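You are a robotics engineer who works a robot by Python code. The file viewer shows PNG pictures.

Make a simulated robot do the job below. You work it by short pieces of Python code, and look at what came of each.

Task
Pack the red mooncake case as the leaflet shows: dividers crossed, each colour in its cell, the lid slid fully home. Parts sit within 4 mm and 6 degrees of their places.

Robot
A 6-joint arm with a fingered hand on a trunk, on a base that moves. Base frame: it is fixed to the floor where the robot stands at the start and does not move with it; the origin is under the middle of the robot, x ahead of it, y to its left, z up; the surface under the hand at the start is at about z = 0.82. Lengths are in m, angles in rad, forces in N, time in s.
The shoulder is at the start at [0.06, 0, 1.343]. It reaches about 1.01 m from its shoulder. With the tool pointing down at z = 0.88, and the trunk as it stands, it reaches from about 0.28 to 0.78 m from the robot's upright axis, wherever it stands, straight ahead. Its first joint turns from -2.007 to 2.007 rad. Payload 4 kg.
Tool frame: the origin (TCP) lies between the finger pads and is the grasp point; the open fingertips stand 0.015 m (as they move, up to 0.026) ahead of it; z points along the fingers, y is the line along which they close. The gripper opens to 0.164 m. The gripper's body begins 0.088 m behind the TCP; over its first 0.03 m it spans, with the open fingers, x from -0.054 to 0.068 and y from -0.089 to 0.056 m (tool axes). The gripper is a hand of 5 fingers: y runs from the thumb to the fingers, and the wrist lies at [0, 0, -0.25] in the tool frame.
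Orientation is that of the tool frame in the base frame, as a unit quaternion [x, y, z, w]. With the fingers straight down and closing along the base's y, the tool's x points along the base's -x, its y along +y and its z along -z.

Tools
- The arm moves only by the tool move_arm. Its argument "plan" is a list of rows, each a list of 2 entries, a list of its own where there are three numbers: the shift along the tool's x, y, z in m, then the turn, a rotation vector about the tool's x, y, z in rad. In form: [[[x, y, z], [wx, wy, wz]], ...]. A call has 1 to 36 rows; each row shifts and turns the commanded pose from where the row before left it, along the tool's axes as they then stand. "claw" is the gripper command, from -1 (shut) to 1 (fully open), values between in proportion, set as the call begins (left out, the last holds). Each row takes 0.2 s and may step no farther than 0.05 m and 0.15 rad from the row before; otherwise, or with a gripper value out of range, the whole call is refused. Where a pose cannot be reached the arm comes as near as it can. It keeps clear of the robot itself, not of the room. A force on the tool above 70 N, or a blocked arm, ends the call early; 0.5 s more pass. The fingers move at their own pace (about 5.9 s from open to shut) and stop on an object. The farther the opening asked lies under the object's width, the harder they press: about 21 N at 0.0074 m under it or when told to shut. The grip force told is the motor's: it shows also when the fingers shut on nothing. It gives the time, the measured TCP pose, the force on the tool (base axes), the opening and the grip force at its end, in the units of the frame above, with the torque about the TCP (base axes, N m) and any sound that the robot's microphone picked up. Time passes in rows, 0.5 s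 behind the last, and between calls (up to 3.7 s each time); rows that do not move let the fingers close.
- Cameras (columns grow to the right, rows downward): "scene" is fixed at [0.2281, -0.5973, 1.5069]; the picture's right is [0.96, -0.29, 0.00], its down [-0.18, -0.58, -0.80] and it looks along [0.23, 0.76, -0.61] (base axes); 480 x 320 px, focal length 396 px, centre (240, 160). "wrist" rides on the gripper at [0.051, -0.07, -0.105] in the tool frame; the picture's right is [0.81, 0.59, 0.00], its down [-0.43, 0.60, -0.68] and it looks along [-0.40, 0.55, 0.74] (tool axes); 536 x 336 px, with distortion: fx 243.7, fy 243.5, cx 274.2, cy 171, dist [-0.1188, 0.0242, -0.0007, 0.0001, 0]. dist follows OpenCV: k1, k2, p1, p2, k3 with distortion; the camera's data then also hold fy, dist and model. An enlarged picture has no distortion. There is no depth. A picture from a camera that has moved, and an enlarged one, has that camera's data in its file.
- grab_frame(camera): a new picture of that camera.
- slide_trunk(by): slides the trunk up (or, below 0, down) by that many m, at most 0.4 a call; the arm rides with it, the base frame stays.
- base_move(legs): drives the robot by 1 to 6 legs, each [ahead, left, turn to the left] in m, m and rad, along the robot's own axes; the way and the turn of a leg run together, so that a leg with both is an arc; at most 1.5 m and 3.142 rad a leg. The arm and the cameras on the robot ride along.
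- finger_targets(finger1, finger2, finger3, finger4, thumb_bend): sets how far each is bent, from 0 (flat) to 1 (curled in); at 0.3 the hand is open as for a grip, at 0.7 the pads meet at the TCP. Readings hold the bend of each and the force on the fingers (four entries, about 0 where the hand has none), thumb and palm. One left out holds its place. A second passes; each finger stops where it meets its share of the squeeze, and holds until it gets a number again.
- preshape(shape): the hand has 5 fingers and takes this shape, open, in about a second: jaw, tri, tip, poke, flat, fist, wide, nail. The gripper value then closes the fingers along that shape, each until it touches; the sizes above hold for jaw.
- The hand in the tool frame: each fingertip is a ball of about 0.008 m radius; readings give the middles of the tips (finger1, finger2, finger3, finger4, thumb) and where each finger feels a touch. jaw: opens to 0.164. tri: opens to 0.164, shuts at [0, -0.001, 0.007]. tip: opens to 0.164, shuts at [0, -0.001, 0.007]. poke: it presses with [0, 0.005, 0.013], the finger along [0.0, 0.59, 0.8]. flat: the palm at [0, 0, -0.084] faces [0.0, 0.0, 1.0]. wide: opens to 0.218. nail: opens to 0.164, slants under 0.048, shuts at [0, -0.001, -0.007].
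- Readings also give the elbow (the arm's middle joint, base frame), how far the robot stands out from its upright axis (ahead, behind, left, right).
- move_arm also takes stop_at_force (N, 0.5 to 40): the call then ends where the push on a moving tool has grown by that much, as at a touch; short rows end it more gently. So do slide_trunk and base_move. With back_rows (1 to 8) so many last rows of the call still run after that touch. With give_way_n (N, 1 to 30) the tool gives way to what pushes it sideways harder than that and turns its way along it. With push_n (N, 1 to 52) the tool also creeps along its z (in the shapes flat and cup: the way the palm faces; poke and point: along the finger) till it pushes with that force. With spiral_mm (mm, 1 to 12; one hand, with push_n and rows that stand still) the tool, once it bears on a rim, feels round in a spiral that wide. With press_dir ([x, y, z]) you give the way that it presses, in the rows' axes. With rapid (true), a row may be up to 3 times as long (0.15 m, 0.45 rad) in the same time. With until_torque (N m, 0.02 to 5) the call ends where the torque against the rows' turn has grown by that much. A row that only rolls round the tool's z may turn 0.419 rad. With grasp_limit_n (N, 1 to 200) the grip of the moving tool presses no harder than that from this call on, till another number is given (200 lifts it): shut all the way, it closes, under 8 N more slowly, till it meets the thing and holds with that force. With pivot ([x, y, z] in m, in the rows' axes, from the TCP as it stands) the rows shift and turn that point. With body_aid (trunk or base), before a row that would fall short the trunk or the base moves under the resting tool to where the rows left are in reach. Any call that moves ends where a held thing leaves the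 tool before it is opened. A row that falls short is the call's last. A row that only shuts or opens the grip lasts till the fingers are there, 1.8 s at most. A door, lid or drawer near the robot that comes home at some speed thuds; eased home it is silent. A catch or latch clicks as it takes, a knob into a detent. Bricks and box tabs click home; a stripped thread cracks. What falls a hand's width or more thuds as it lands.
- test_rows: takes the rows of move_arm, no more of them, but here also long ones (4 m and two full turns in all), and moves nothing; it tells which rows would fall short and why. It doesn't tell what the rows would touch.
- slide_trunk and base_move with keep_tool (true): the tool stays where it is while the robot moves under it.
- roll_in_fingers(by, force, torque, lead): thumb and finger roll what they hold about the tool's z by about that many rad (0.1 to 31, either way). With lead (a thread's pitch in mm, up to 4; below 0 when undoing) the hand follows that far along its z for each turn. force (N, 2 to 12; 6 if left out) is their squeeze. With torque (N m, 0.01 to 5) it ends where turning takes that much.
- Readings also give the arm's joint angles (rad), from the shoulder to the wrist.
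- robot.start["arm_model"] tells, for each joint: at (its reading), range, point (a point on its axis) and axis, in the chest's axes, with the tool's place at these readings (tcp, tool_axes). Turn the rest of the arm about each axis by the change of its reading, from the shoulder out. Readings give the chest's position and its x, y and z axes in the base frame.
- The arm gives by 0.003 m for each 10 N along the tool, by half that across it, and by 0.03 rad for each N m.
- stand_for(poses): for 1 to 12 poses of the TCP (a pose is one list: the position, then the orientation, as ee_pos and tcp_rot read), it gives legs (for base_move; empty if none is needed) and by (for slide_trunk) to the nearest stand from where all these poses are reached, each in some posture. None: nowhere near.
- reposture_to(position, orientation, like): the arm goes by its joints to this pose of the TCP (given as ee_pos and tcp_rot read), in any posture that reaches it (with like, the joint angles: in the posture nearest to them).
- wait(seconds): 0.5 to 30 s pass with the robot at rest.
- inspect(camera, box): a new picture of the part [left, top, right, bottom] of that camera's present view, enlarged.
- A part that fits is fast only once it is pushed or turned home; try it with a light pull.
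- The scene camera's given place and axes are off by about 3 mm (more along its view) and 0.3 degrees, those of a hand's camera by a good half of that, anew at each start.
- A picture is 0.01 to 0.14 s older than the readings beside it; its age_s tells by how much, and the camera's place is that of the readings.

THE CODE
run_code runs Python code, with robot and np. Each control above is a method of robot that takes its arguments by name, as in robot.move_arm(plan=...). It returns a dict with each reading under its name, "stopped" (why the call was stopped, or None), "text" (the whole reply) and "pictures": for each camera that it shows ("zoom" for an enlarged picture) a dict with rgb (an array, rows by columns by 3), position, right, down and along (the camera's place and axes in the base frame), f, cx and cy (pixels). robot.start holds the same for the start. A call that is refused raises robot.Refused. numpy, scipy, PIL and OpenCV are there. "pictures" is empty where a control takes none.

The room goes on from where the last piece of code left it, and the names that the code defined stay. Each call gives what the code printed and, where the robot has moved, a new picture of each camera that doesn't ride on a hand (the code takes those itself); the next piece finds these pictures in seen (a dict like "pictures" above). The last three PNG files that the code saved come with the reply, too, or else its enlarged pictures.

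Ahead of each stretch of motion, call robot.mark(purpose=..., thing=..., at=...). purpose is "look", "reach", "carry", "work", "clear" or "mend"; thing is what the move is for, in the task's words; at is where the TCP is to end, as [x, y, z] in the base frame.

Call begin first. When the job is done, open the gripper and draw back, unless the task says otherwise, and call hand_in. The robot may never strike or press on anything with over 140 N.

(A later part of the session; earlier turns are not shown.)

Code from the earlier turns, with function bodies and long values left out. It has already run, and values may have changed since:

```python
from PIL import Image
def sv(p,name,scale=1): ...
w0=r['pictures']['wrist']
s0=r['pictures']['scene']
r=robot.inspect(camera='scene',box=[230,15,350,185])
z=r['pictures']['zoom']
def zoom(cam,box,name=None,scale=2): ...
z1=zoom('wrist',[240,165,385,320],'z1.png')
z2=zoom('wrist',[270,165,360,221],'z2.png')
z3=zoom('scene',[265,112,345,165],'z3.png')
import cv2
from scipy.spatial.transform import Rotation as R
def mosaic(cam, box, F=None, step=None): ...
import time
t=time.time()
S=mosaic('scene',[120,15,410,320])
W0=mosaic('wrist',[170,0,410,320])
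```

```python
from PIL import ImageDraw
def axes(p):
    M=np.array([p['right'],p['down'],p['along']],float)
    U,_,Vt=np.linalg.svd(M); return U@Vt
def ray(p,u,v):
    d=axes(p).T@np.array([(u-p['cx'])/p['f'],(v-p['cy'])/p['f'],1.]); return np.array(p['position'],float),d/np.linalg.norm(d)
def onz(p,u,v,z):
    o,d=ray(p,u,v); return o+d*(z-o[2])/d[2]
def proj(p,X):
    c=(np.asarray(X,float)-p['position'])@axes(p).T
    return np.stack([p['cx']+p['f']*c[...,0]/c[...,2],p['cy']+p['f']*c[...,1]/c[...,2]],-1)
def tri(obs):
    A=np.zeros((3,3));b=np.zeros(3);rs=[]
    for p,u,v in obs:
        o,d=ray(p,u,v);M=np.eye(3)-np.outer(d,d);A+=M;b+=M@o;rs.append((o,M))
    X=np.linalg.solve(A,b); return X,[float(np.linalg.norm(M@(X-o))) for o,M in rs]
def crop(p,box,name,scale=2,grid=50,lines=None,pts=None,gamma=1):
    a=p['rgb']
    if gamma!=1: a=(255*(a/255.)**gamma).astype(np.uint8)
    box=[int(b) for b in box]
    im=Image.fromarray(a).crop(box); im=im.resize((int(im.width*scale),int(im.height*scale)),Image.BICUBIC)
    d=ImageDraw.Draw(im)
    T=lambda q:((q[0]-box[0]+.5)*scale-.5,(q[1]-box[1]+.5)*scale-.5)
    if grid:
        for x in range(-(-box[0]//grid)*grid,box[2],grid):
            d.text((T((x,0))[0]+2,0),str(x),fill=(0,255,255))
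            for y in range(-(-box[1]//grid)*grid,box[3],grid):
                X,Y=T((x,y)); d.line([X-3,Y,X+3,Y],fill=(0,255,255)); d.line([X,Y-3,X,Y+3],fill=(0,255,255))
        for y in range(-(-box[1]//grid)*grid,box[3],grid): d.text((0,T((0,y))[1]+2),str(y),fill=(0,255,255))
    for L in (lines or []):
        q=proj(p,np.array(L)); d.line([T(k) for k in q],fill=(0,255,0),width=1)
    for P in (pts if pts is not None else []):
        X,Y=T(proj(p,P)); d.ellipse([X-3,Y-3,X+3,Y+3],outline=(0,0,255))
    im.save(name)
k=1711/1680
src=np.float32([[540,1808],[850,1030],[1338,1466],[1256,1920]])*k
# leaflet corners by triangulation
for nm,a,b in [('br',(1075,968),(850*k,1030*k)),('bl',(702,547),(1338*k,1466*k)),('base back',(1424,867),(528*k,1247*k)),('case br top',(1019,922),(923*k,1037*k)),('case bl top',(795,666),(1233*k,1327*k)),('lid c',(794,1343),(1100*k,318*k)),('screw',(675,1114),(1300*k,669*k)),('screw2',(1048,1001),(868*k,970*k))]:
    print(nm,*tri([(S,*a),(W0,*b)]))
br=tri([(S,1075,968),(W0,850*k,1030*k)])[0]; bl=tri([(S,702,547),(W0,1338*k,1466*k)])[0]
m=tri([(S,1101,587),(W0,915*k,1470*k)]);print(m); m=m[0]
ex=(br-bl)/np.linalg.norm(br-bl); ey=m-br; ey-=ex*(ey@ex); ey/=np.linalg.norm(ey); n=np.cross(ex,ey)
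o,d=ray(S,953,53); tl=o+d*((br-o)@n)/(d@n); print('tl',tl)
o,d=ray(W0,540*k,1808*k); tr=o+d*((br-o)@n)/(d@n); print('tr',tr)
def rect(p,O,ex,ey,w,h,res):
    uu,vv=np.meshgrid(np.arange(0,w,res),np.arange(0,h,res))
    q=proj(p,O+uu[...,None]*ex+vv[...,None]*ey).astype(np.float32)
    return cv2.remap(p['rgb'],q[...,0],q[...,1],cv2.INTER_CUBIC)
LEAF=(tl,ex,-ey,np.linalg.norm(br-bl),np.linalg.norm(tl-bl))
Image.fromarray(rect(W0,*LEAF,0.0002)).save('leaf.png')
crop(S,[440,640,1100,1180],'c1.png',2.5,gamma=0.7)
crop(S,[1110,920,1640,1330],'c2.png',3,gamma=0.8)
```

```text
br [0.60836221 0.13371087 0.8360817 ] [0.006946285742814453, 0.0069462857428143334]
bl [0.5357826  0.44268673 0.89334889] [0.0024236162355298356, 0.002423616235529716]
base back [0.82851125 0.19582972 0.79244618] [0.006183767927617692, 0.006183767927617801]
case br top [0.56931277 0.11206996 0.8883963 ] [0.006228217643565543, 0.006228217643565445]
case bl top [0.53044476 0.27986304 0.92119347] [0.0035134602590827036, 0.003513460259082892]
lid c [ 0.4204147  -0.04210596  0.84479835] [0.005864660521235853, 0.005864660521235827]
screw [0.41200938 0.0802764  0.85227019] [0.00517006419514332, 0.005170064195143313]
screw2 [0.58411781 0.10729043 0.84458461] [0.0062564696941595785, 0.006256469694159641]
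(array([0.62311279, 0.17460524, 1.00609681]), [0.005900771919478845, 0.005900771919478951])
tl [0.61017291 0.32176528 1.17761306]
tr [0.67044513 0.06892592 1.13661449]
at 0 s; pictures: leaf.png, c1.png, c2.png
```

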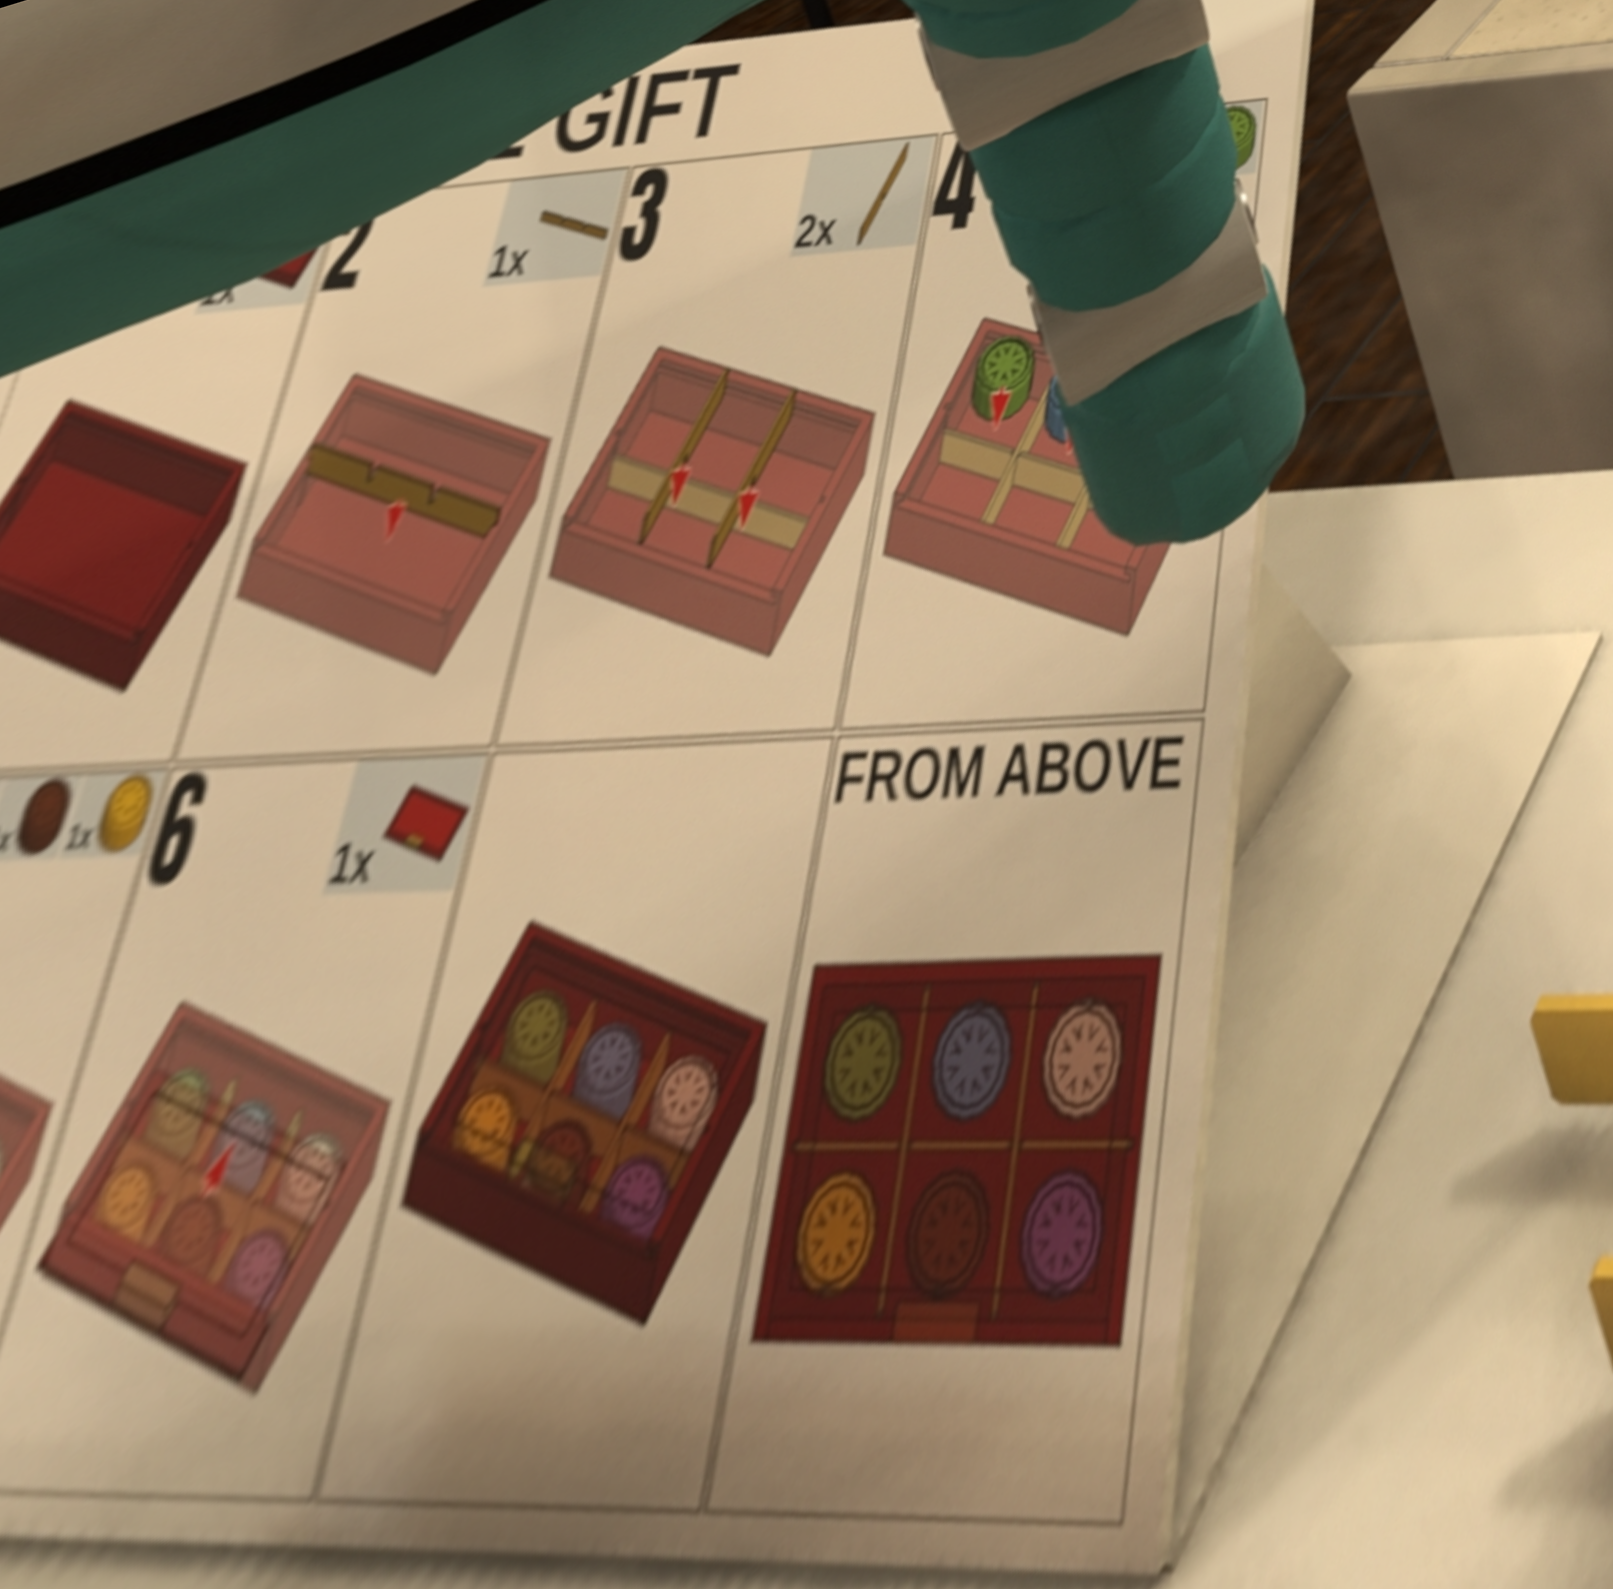

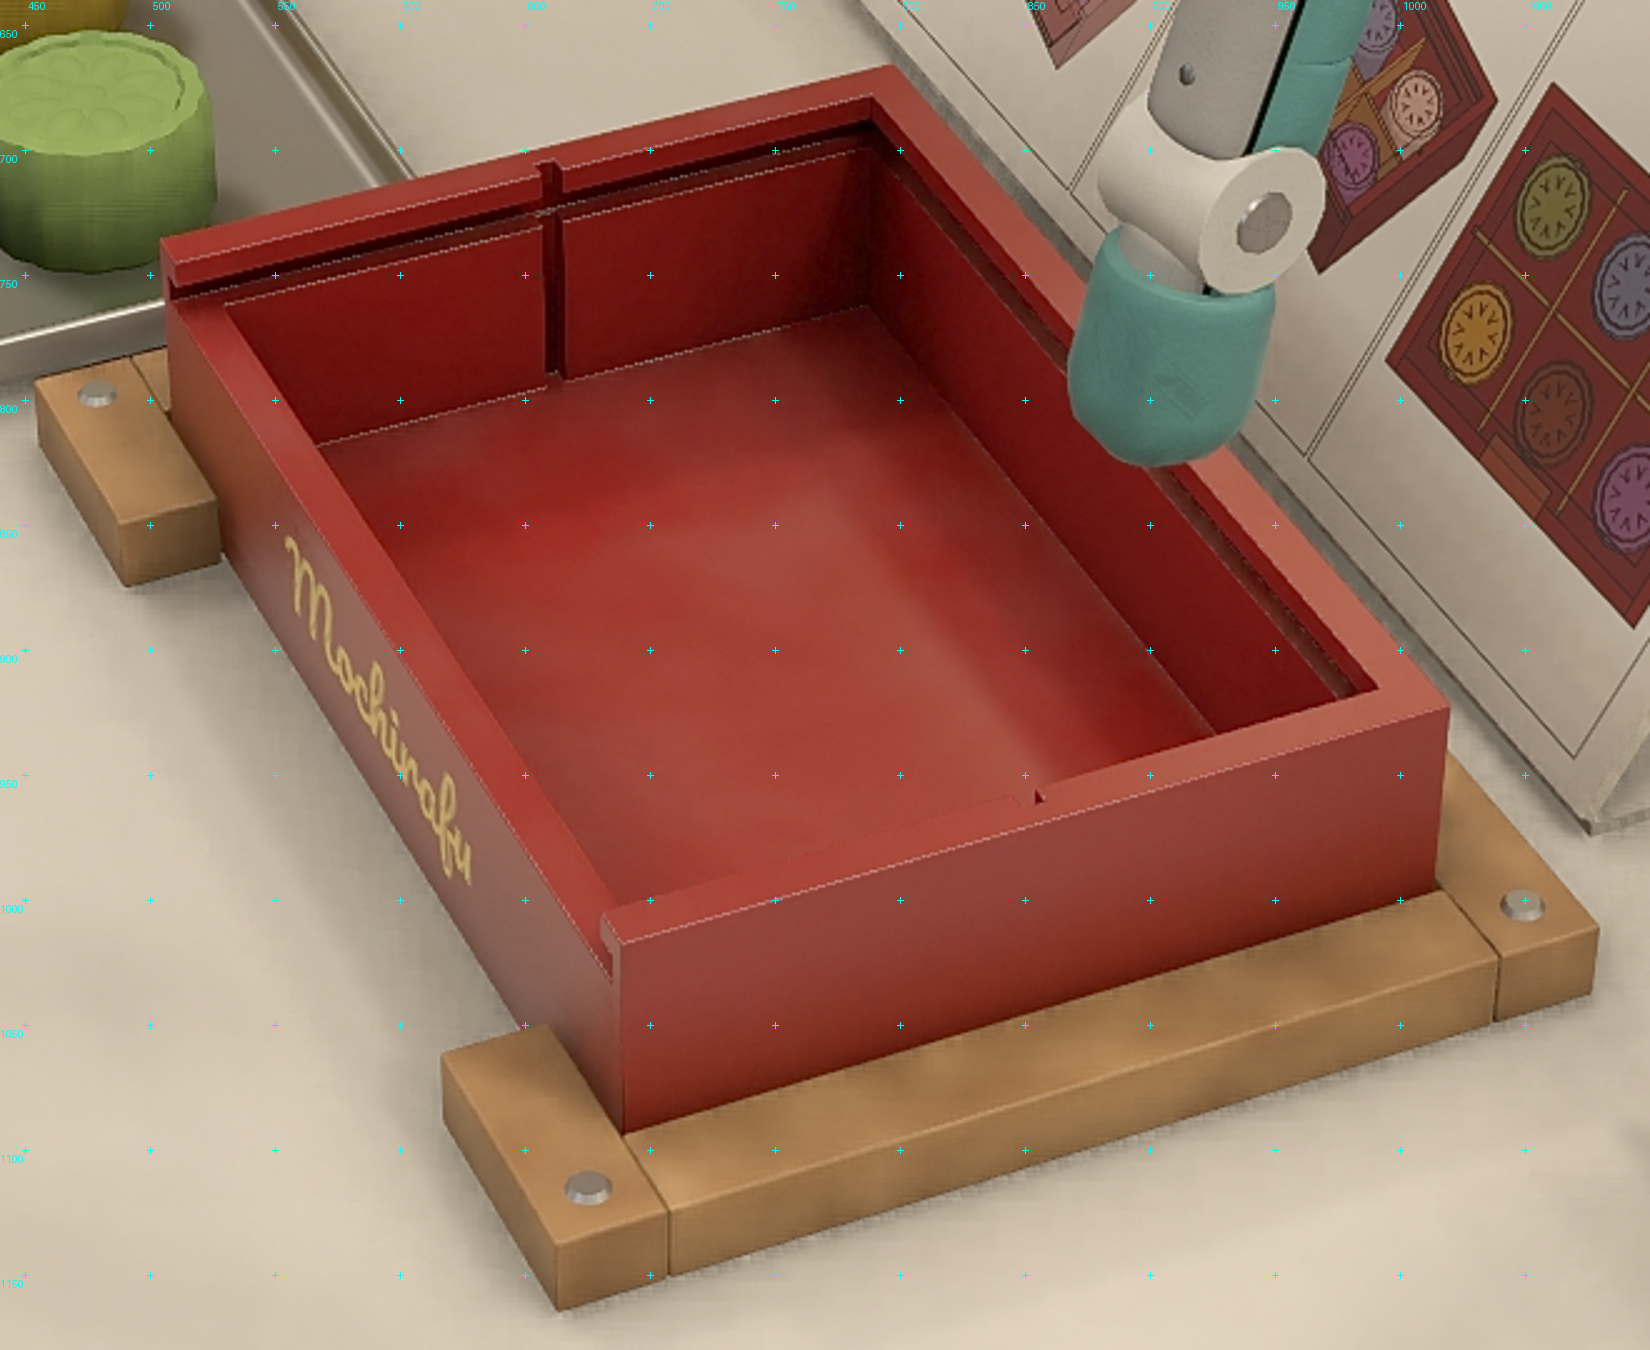

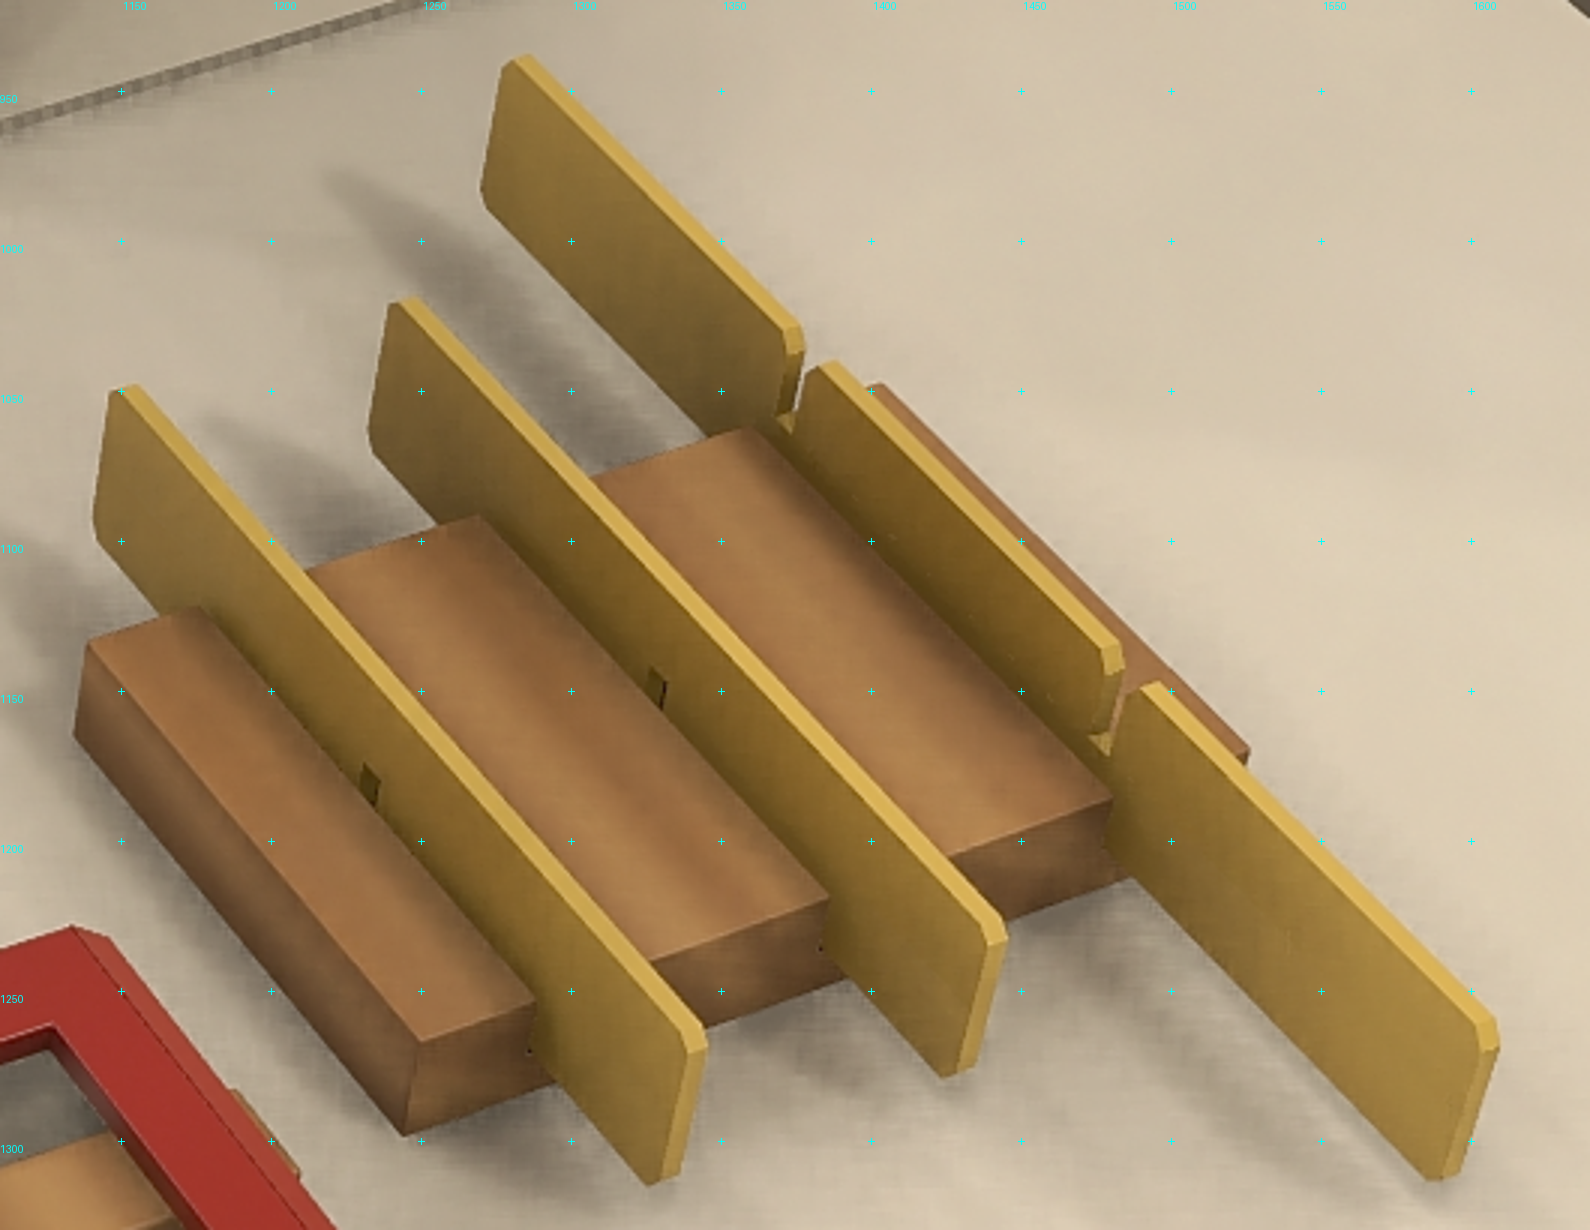

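```python
for k_ in ['ee_pos','tcp_rot','joint angles','chest position','fingertips']: print(k_,robot.start[k_])
print([m for m in dir(robot) if not m.startswith('_')])
r=robot.grab_frame(camera='wrist'); print(r.keys(), r['pictures']['wrist']['position'])
crop(S,[770,1200,1500,1830],'c1.png',2.2,gamma=0.8)
crop(S,[100,480,620,860],'c2.png',3,gamma=0.8)
crop(W0,[820,600,1520,1380],'c3.png',2,gamma=0.7)
```

```text
ee_pos [0.4943, -0.1164, 1.1665]
tcp_rot [0.0, 1.0, 0.0, 0.0]
joint angles [0.265, 0.272, 0.0, 2.073, 0.0, 0.796, -1.836]
chest position [0.0018, 0.0015, 1.3422]
fingertips [[0.0845, -0.0279, 0.0068], [0.053, 0.0729, 0.007], [-0.0529, 0.0726, 0.0068], [-0.0849, -0.0274, 0.007], [-0.0001, -0.0898, 0.0064]]
['Refused', 'start']
dict_keys(['stopped', 'text', 'taken', 'pictures']) [ 0.4423 -0.1841  1.2712]
at 0 s; pictures: c1.png, c2.png, c3.png
```

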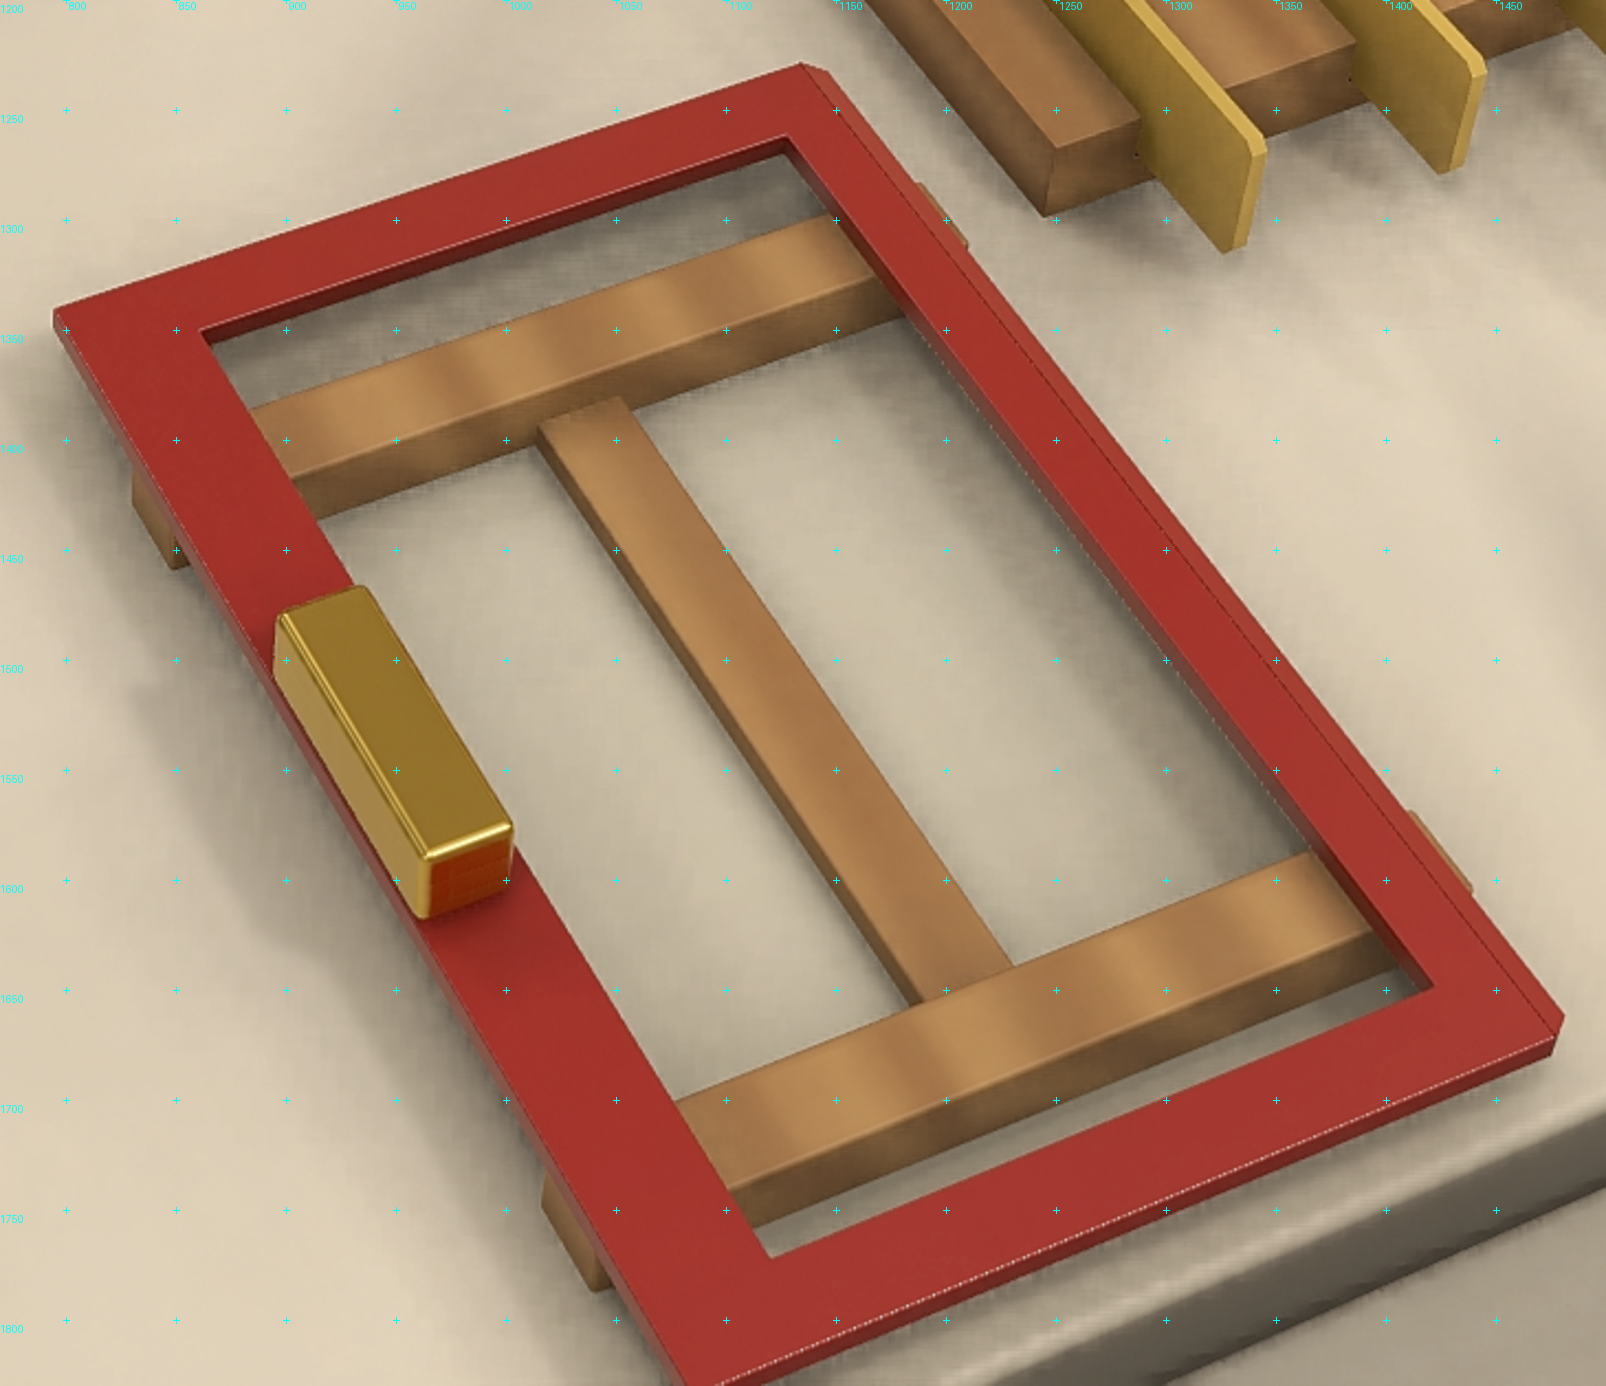

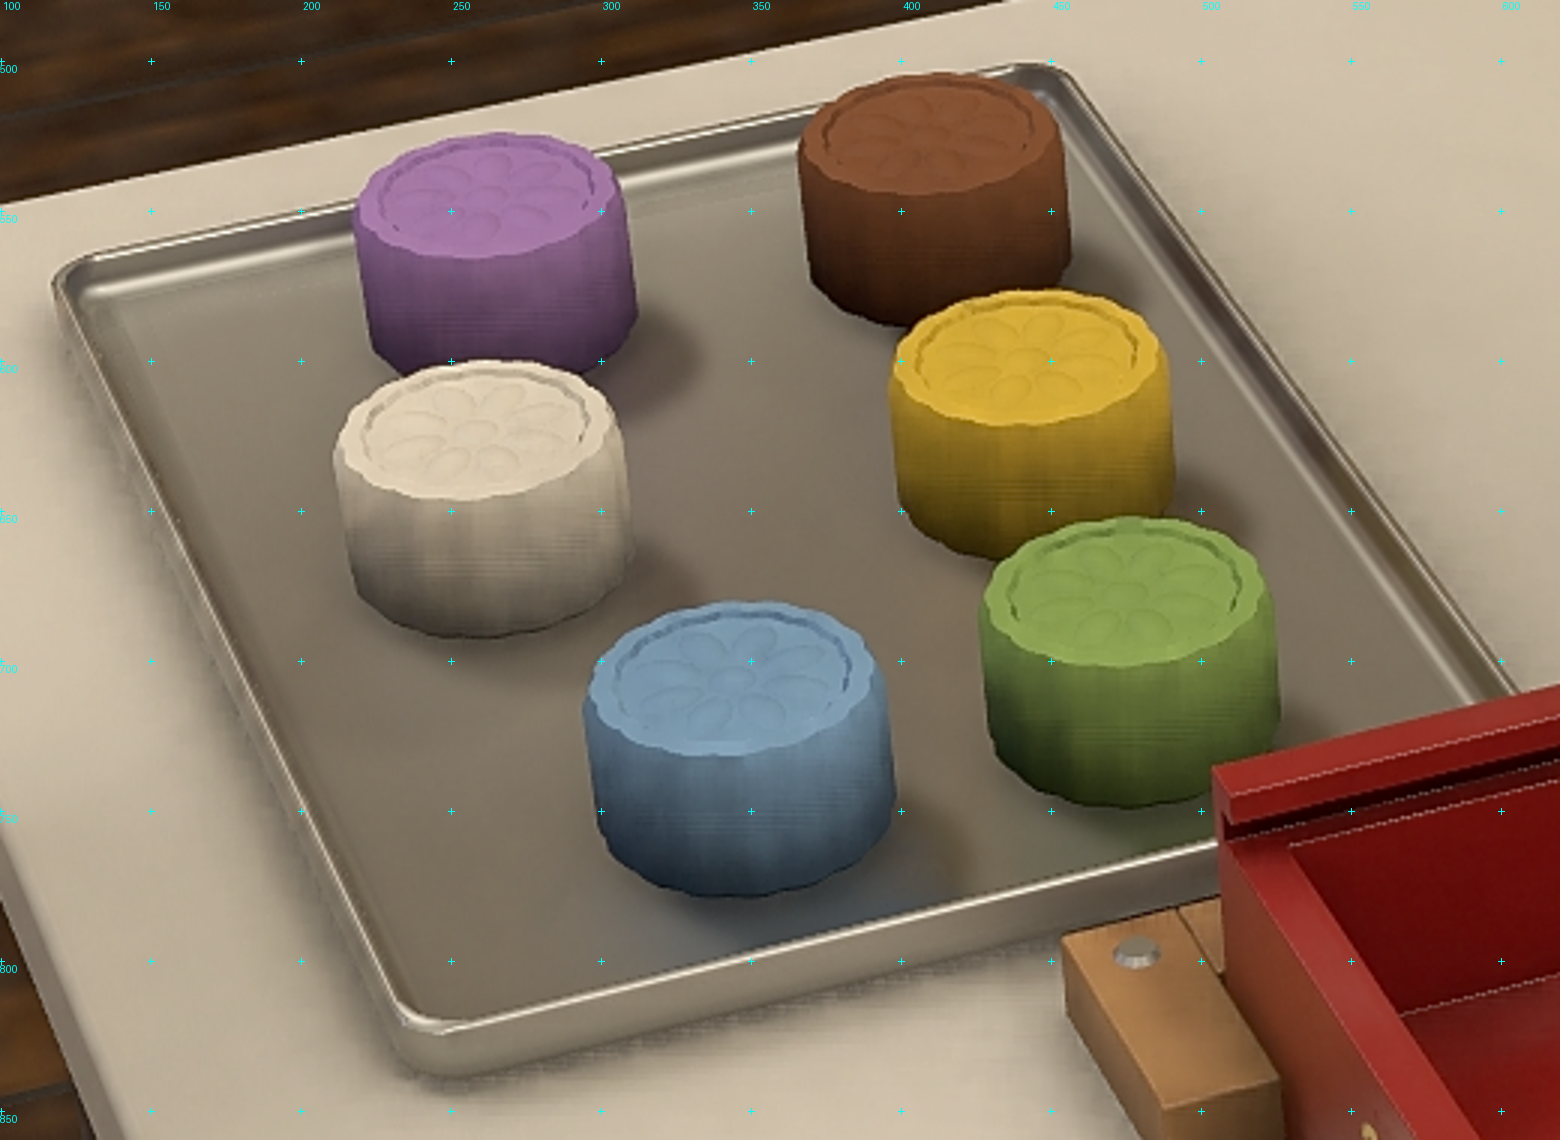

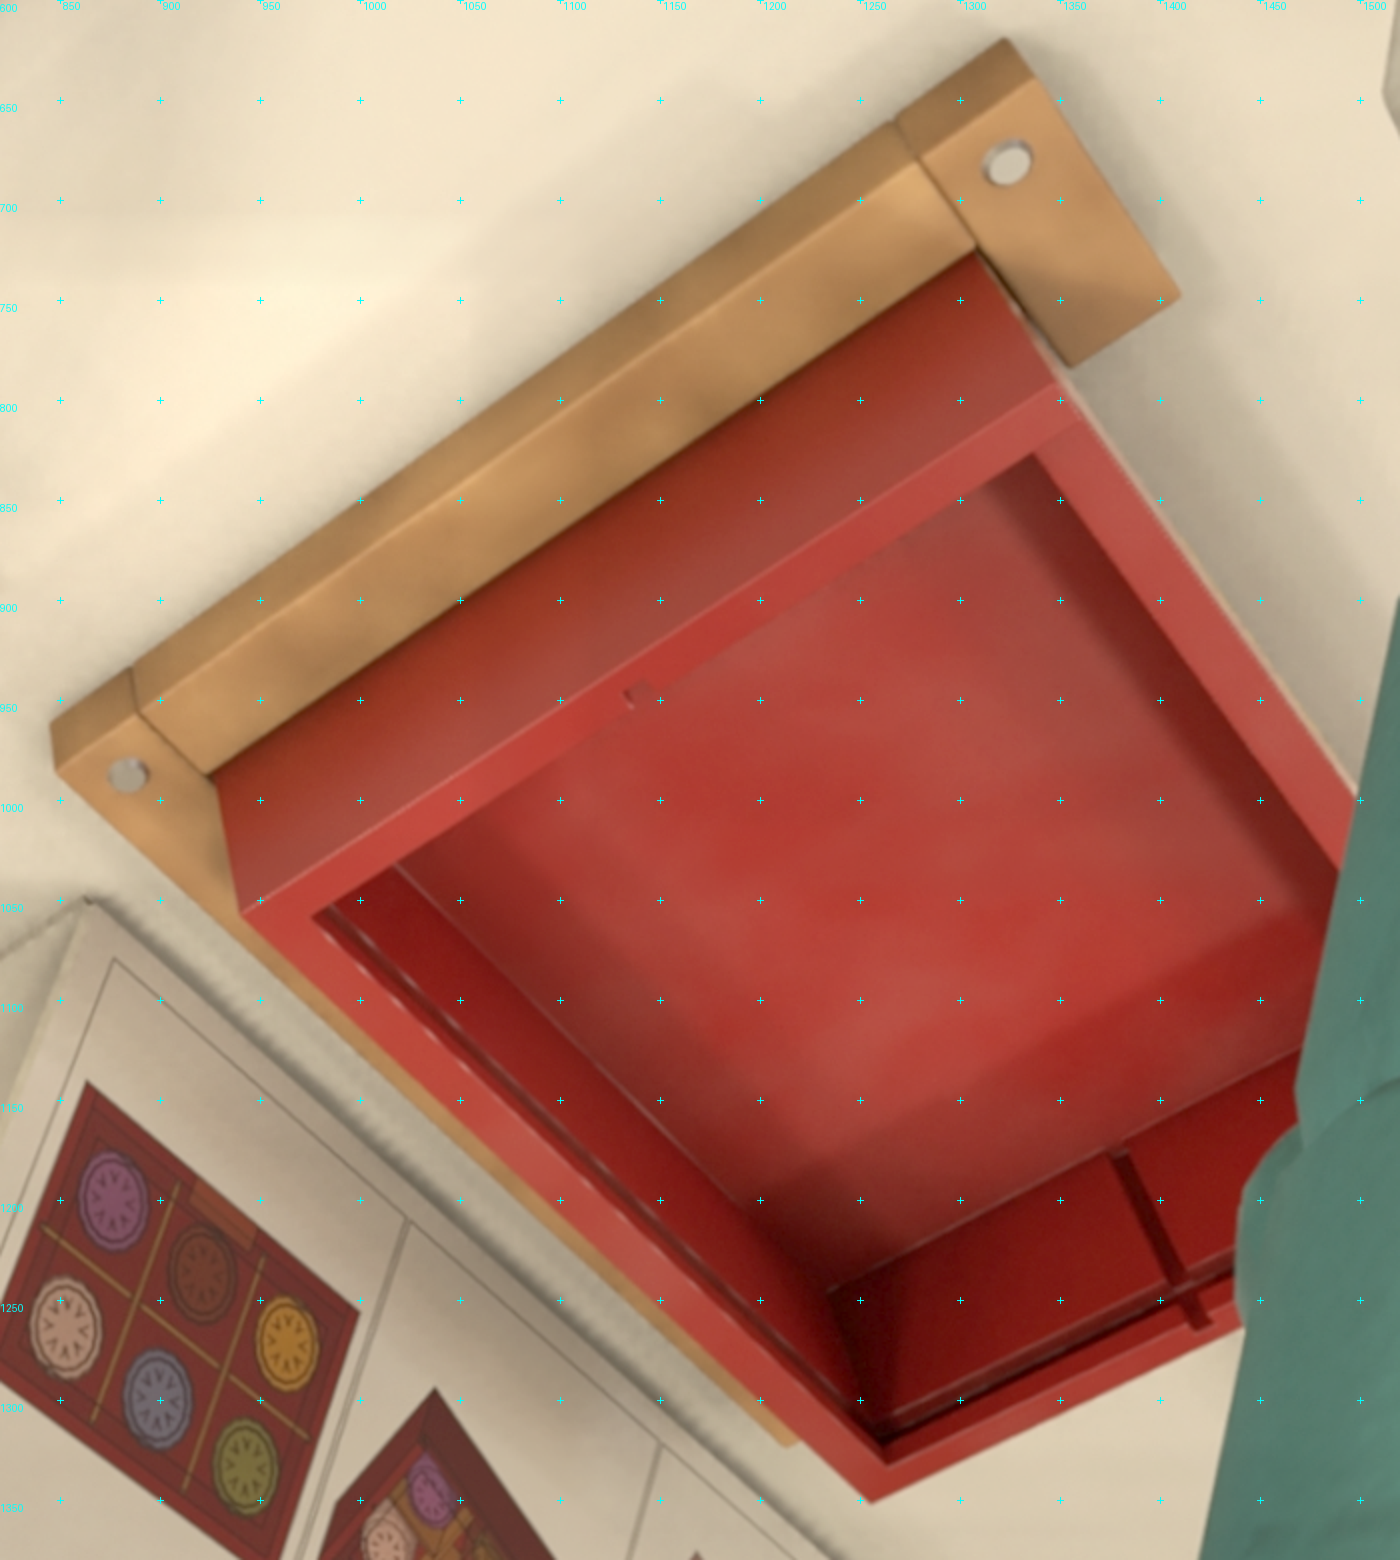

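```python
crop(W0,[150,600,800,1150],'c1.png',2.5,gamma=1)
crop(W0,[100,0,1150,700],'c2.png',1.6,gamma=1)
st=robot.start
Rt=R.from_quat(st['tcp_rot']); tips=np.array(st['ee_pos'])+Rt.apply(st['fingertips'])
crop(S,[830,380,1580,930],'c3.png',2.2,pts=list(tips))
print(proj(S,tips))
```

```text
[[ 884.6587045   794.55051195]
 [ 866.62164295  580.75603903]
 [1203.33224929  527.42359115]
 [1478.7075254   686.59295466]
 [1306.13213442  876.84680824]]
at 0 s; pictures: c1.png, c2.png, c3.png
```

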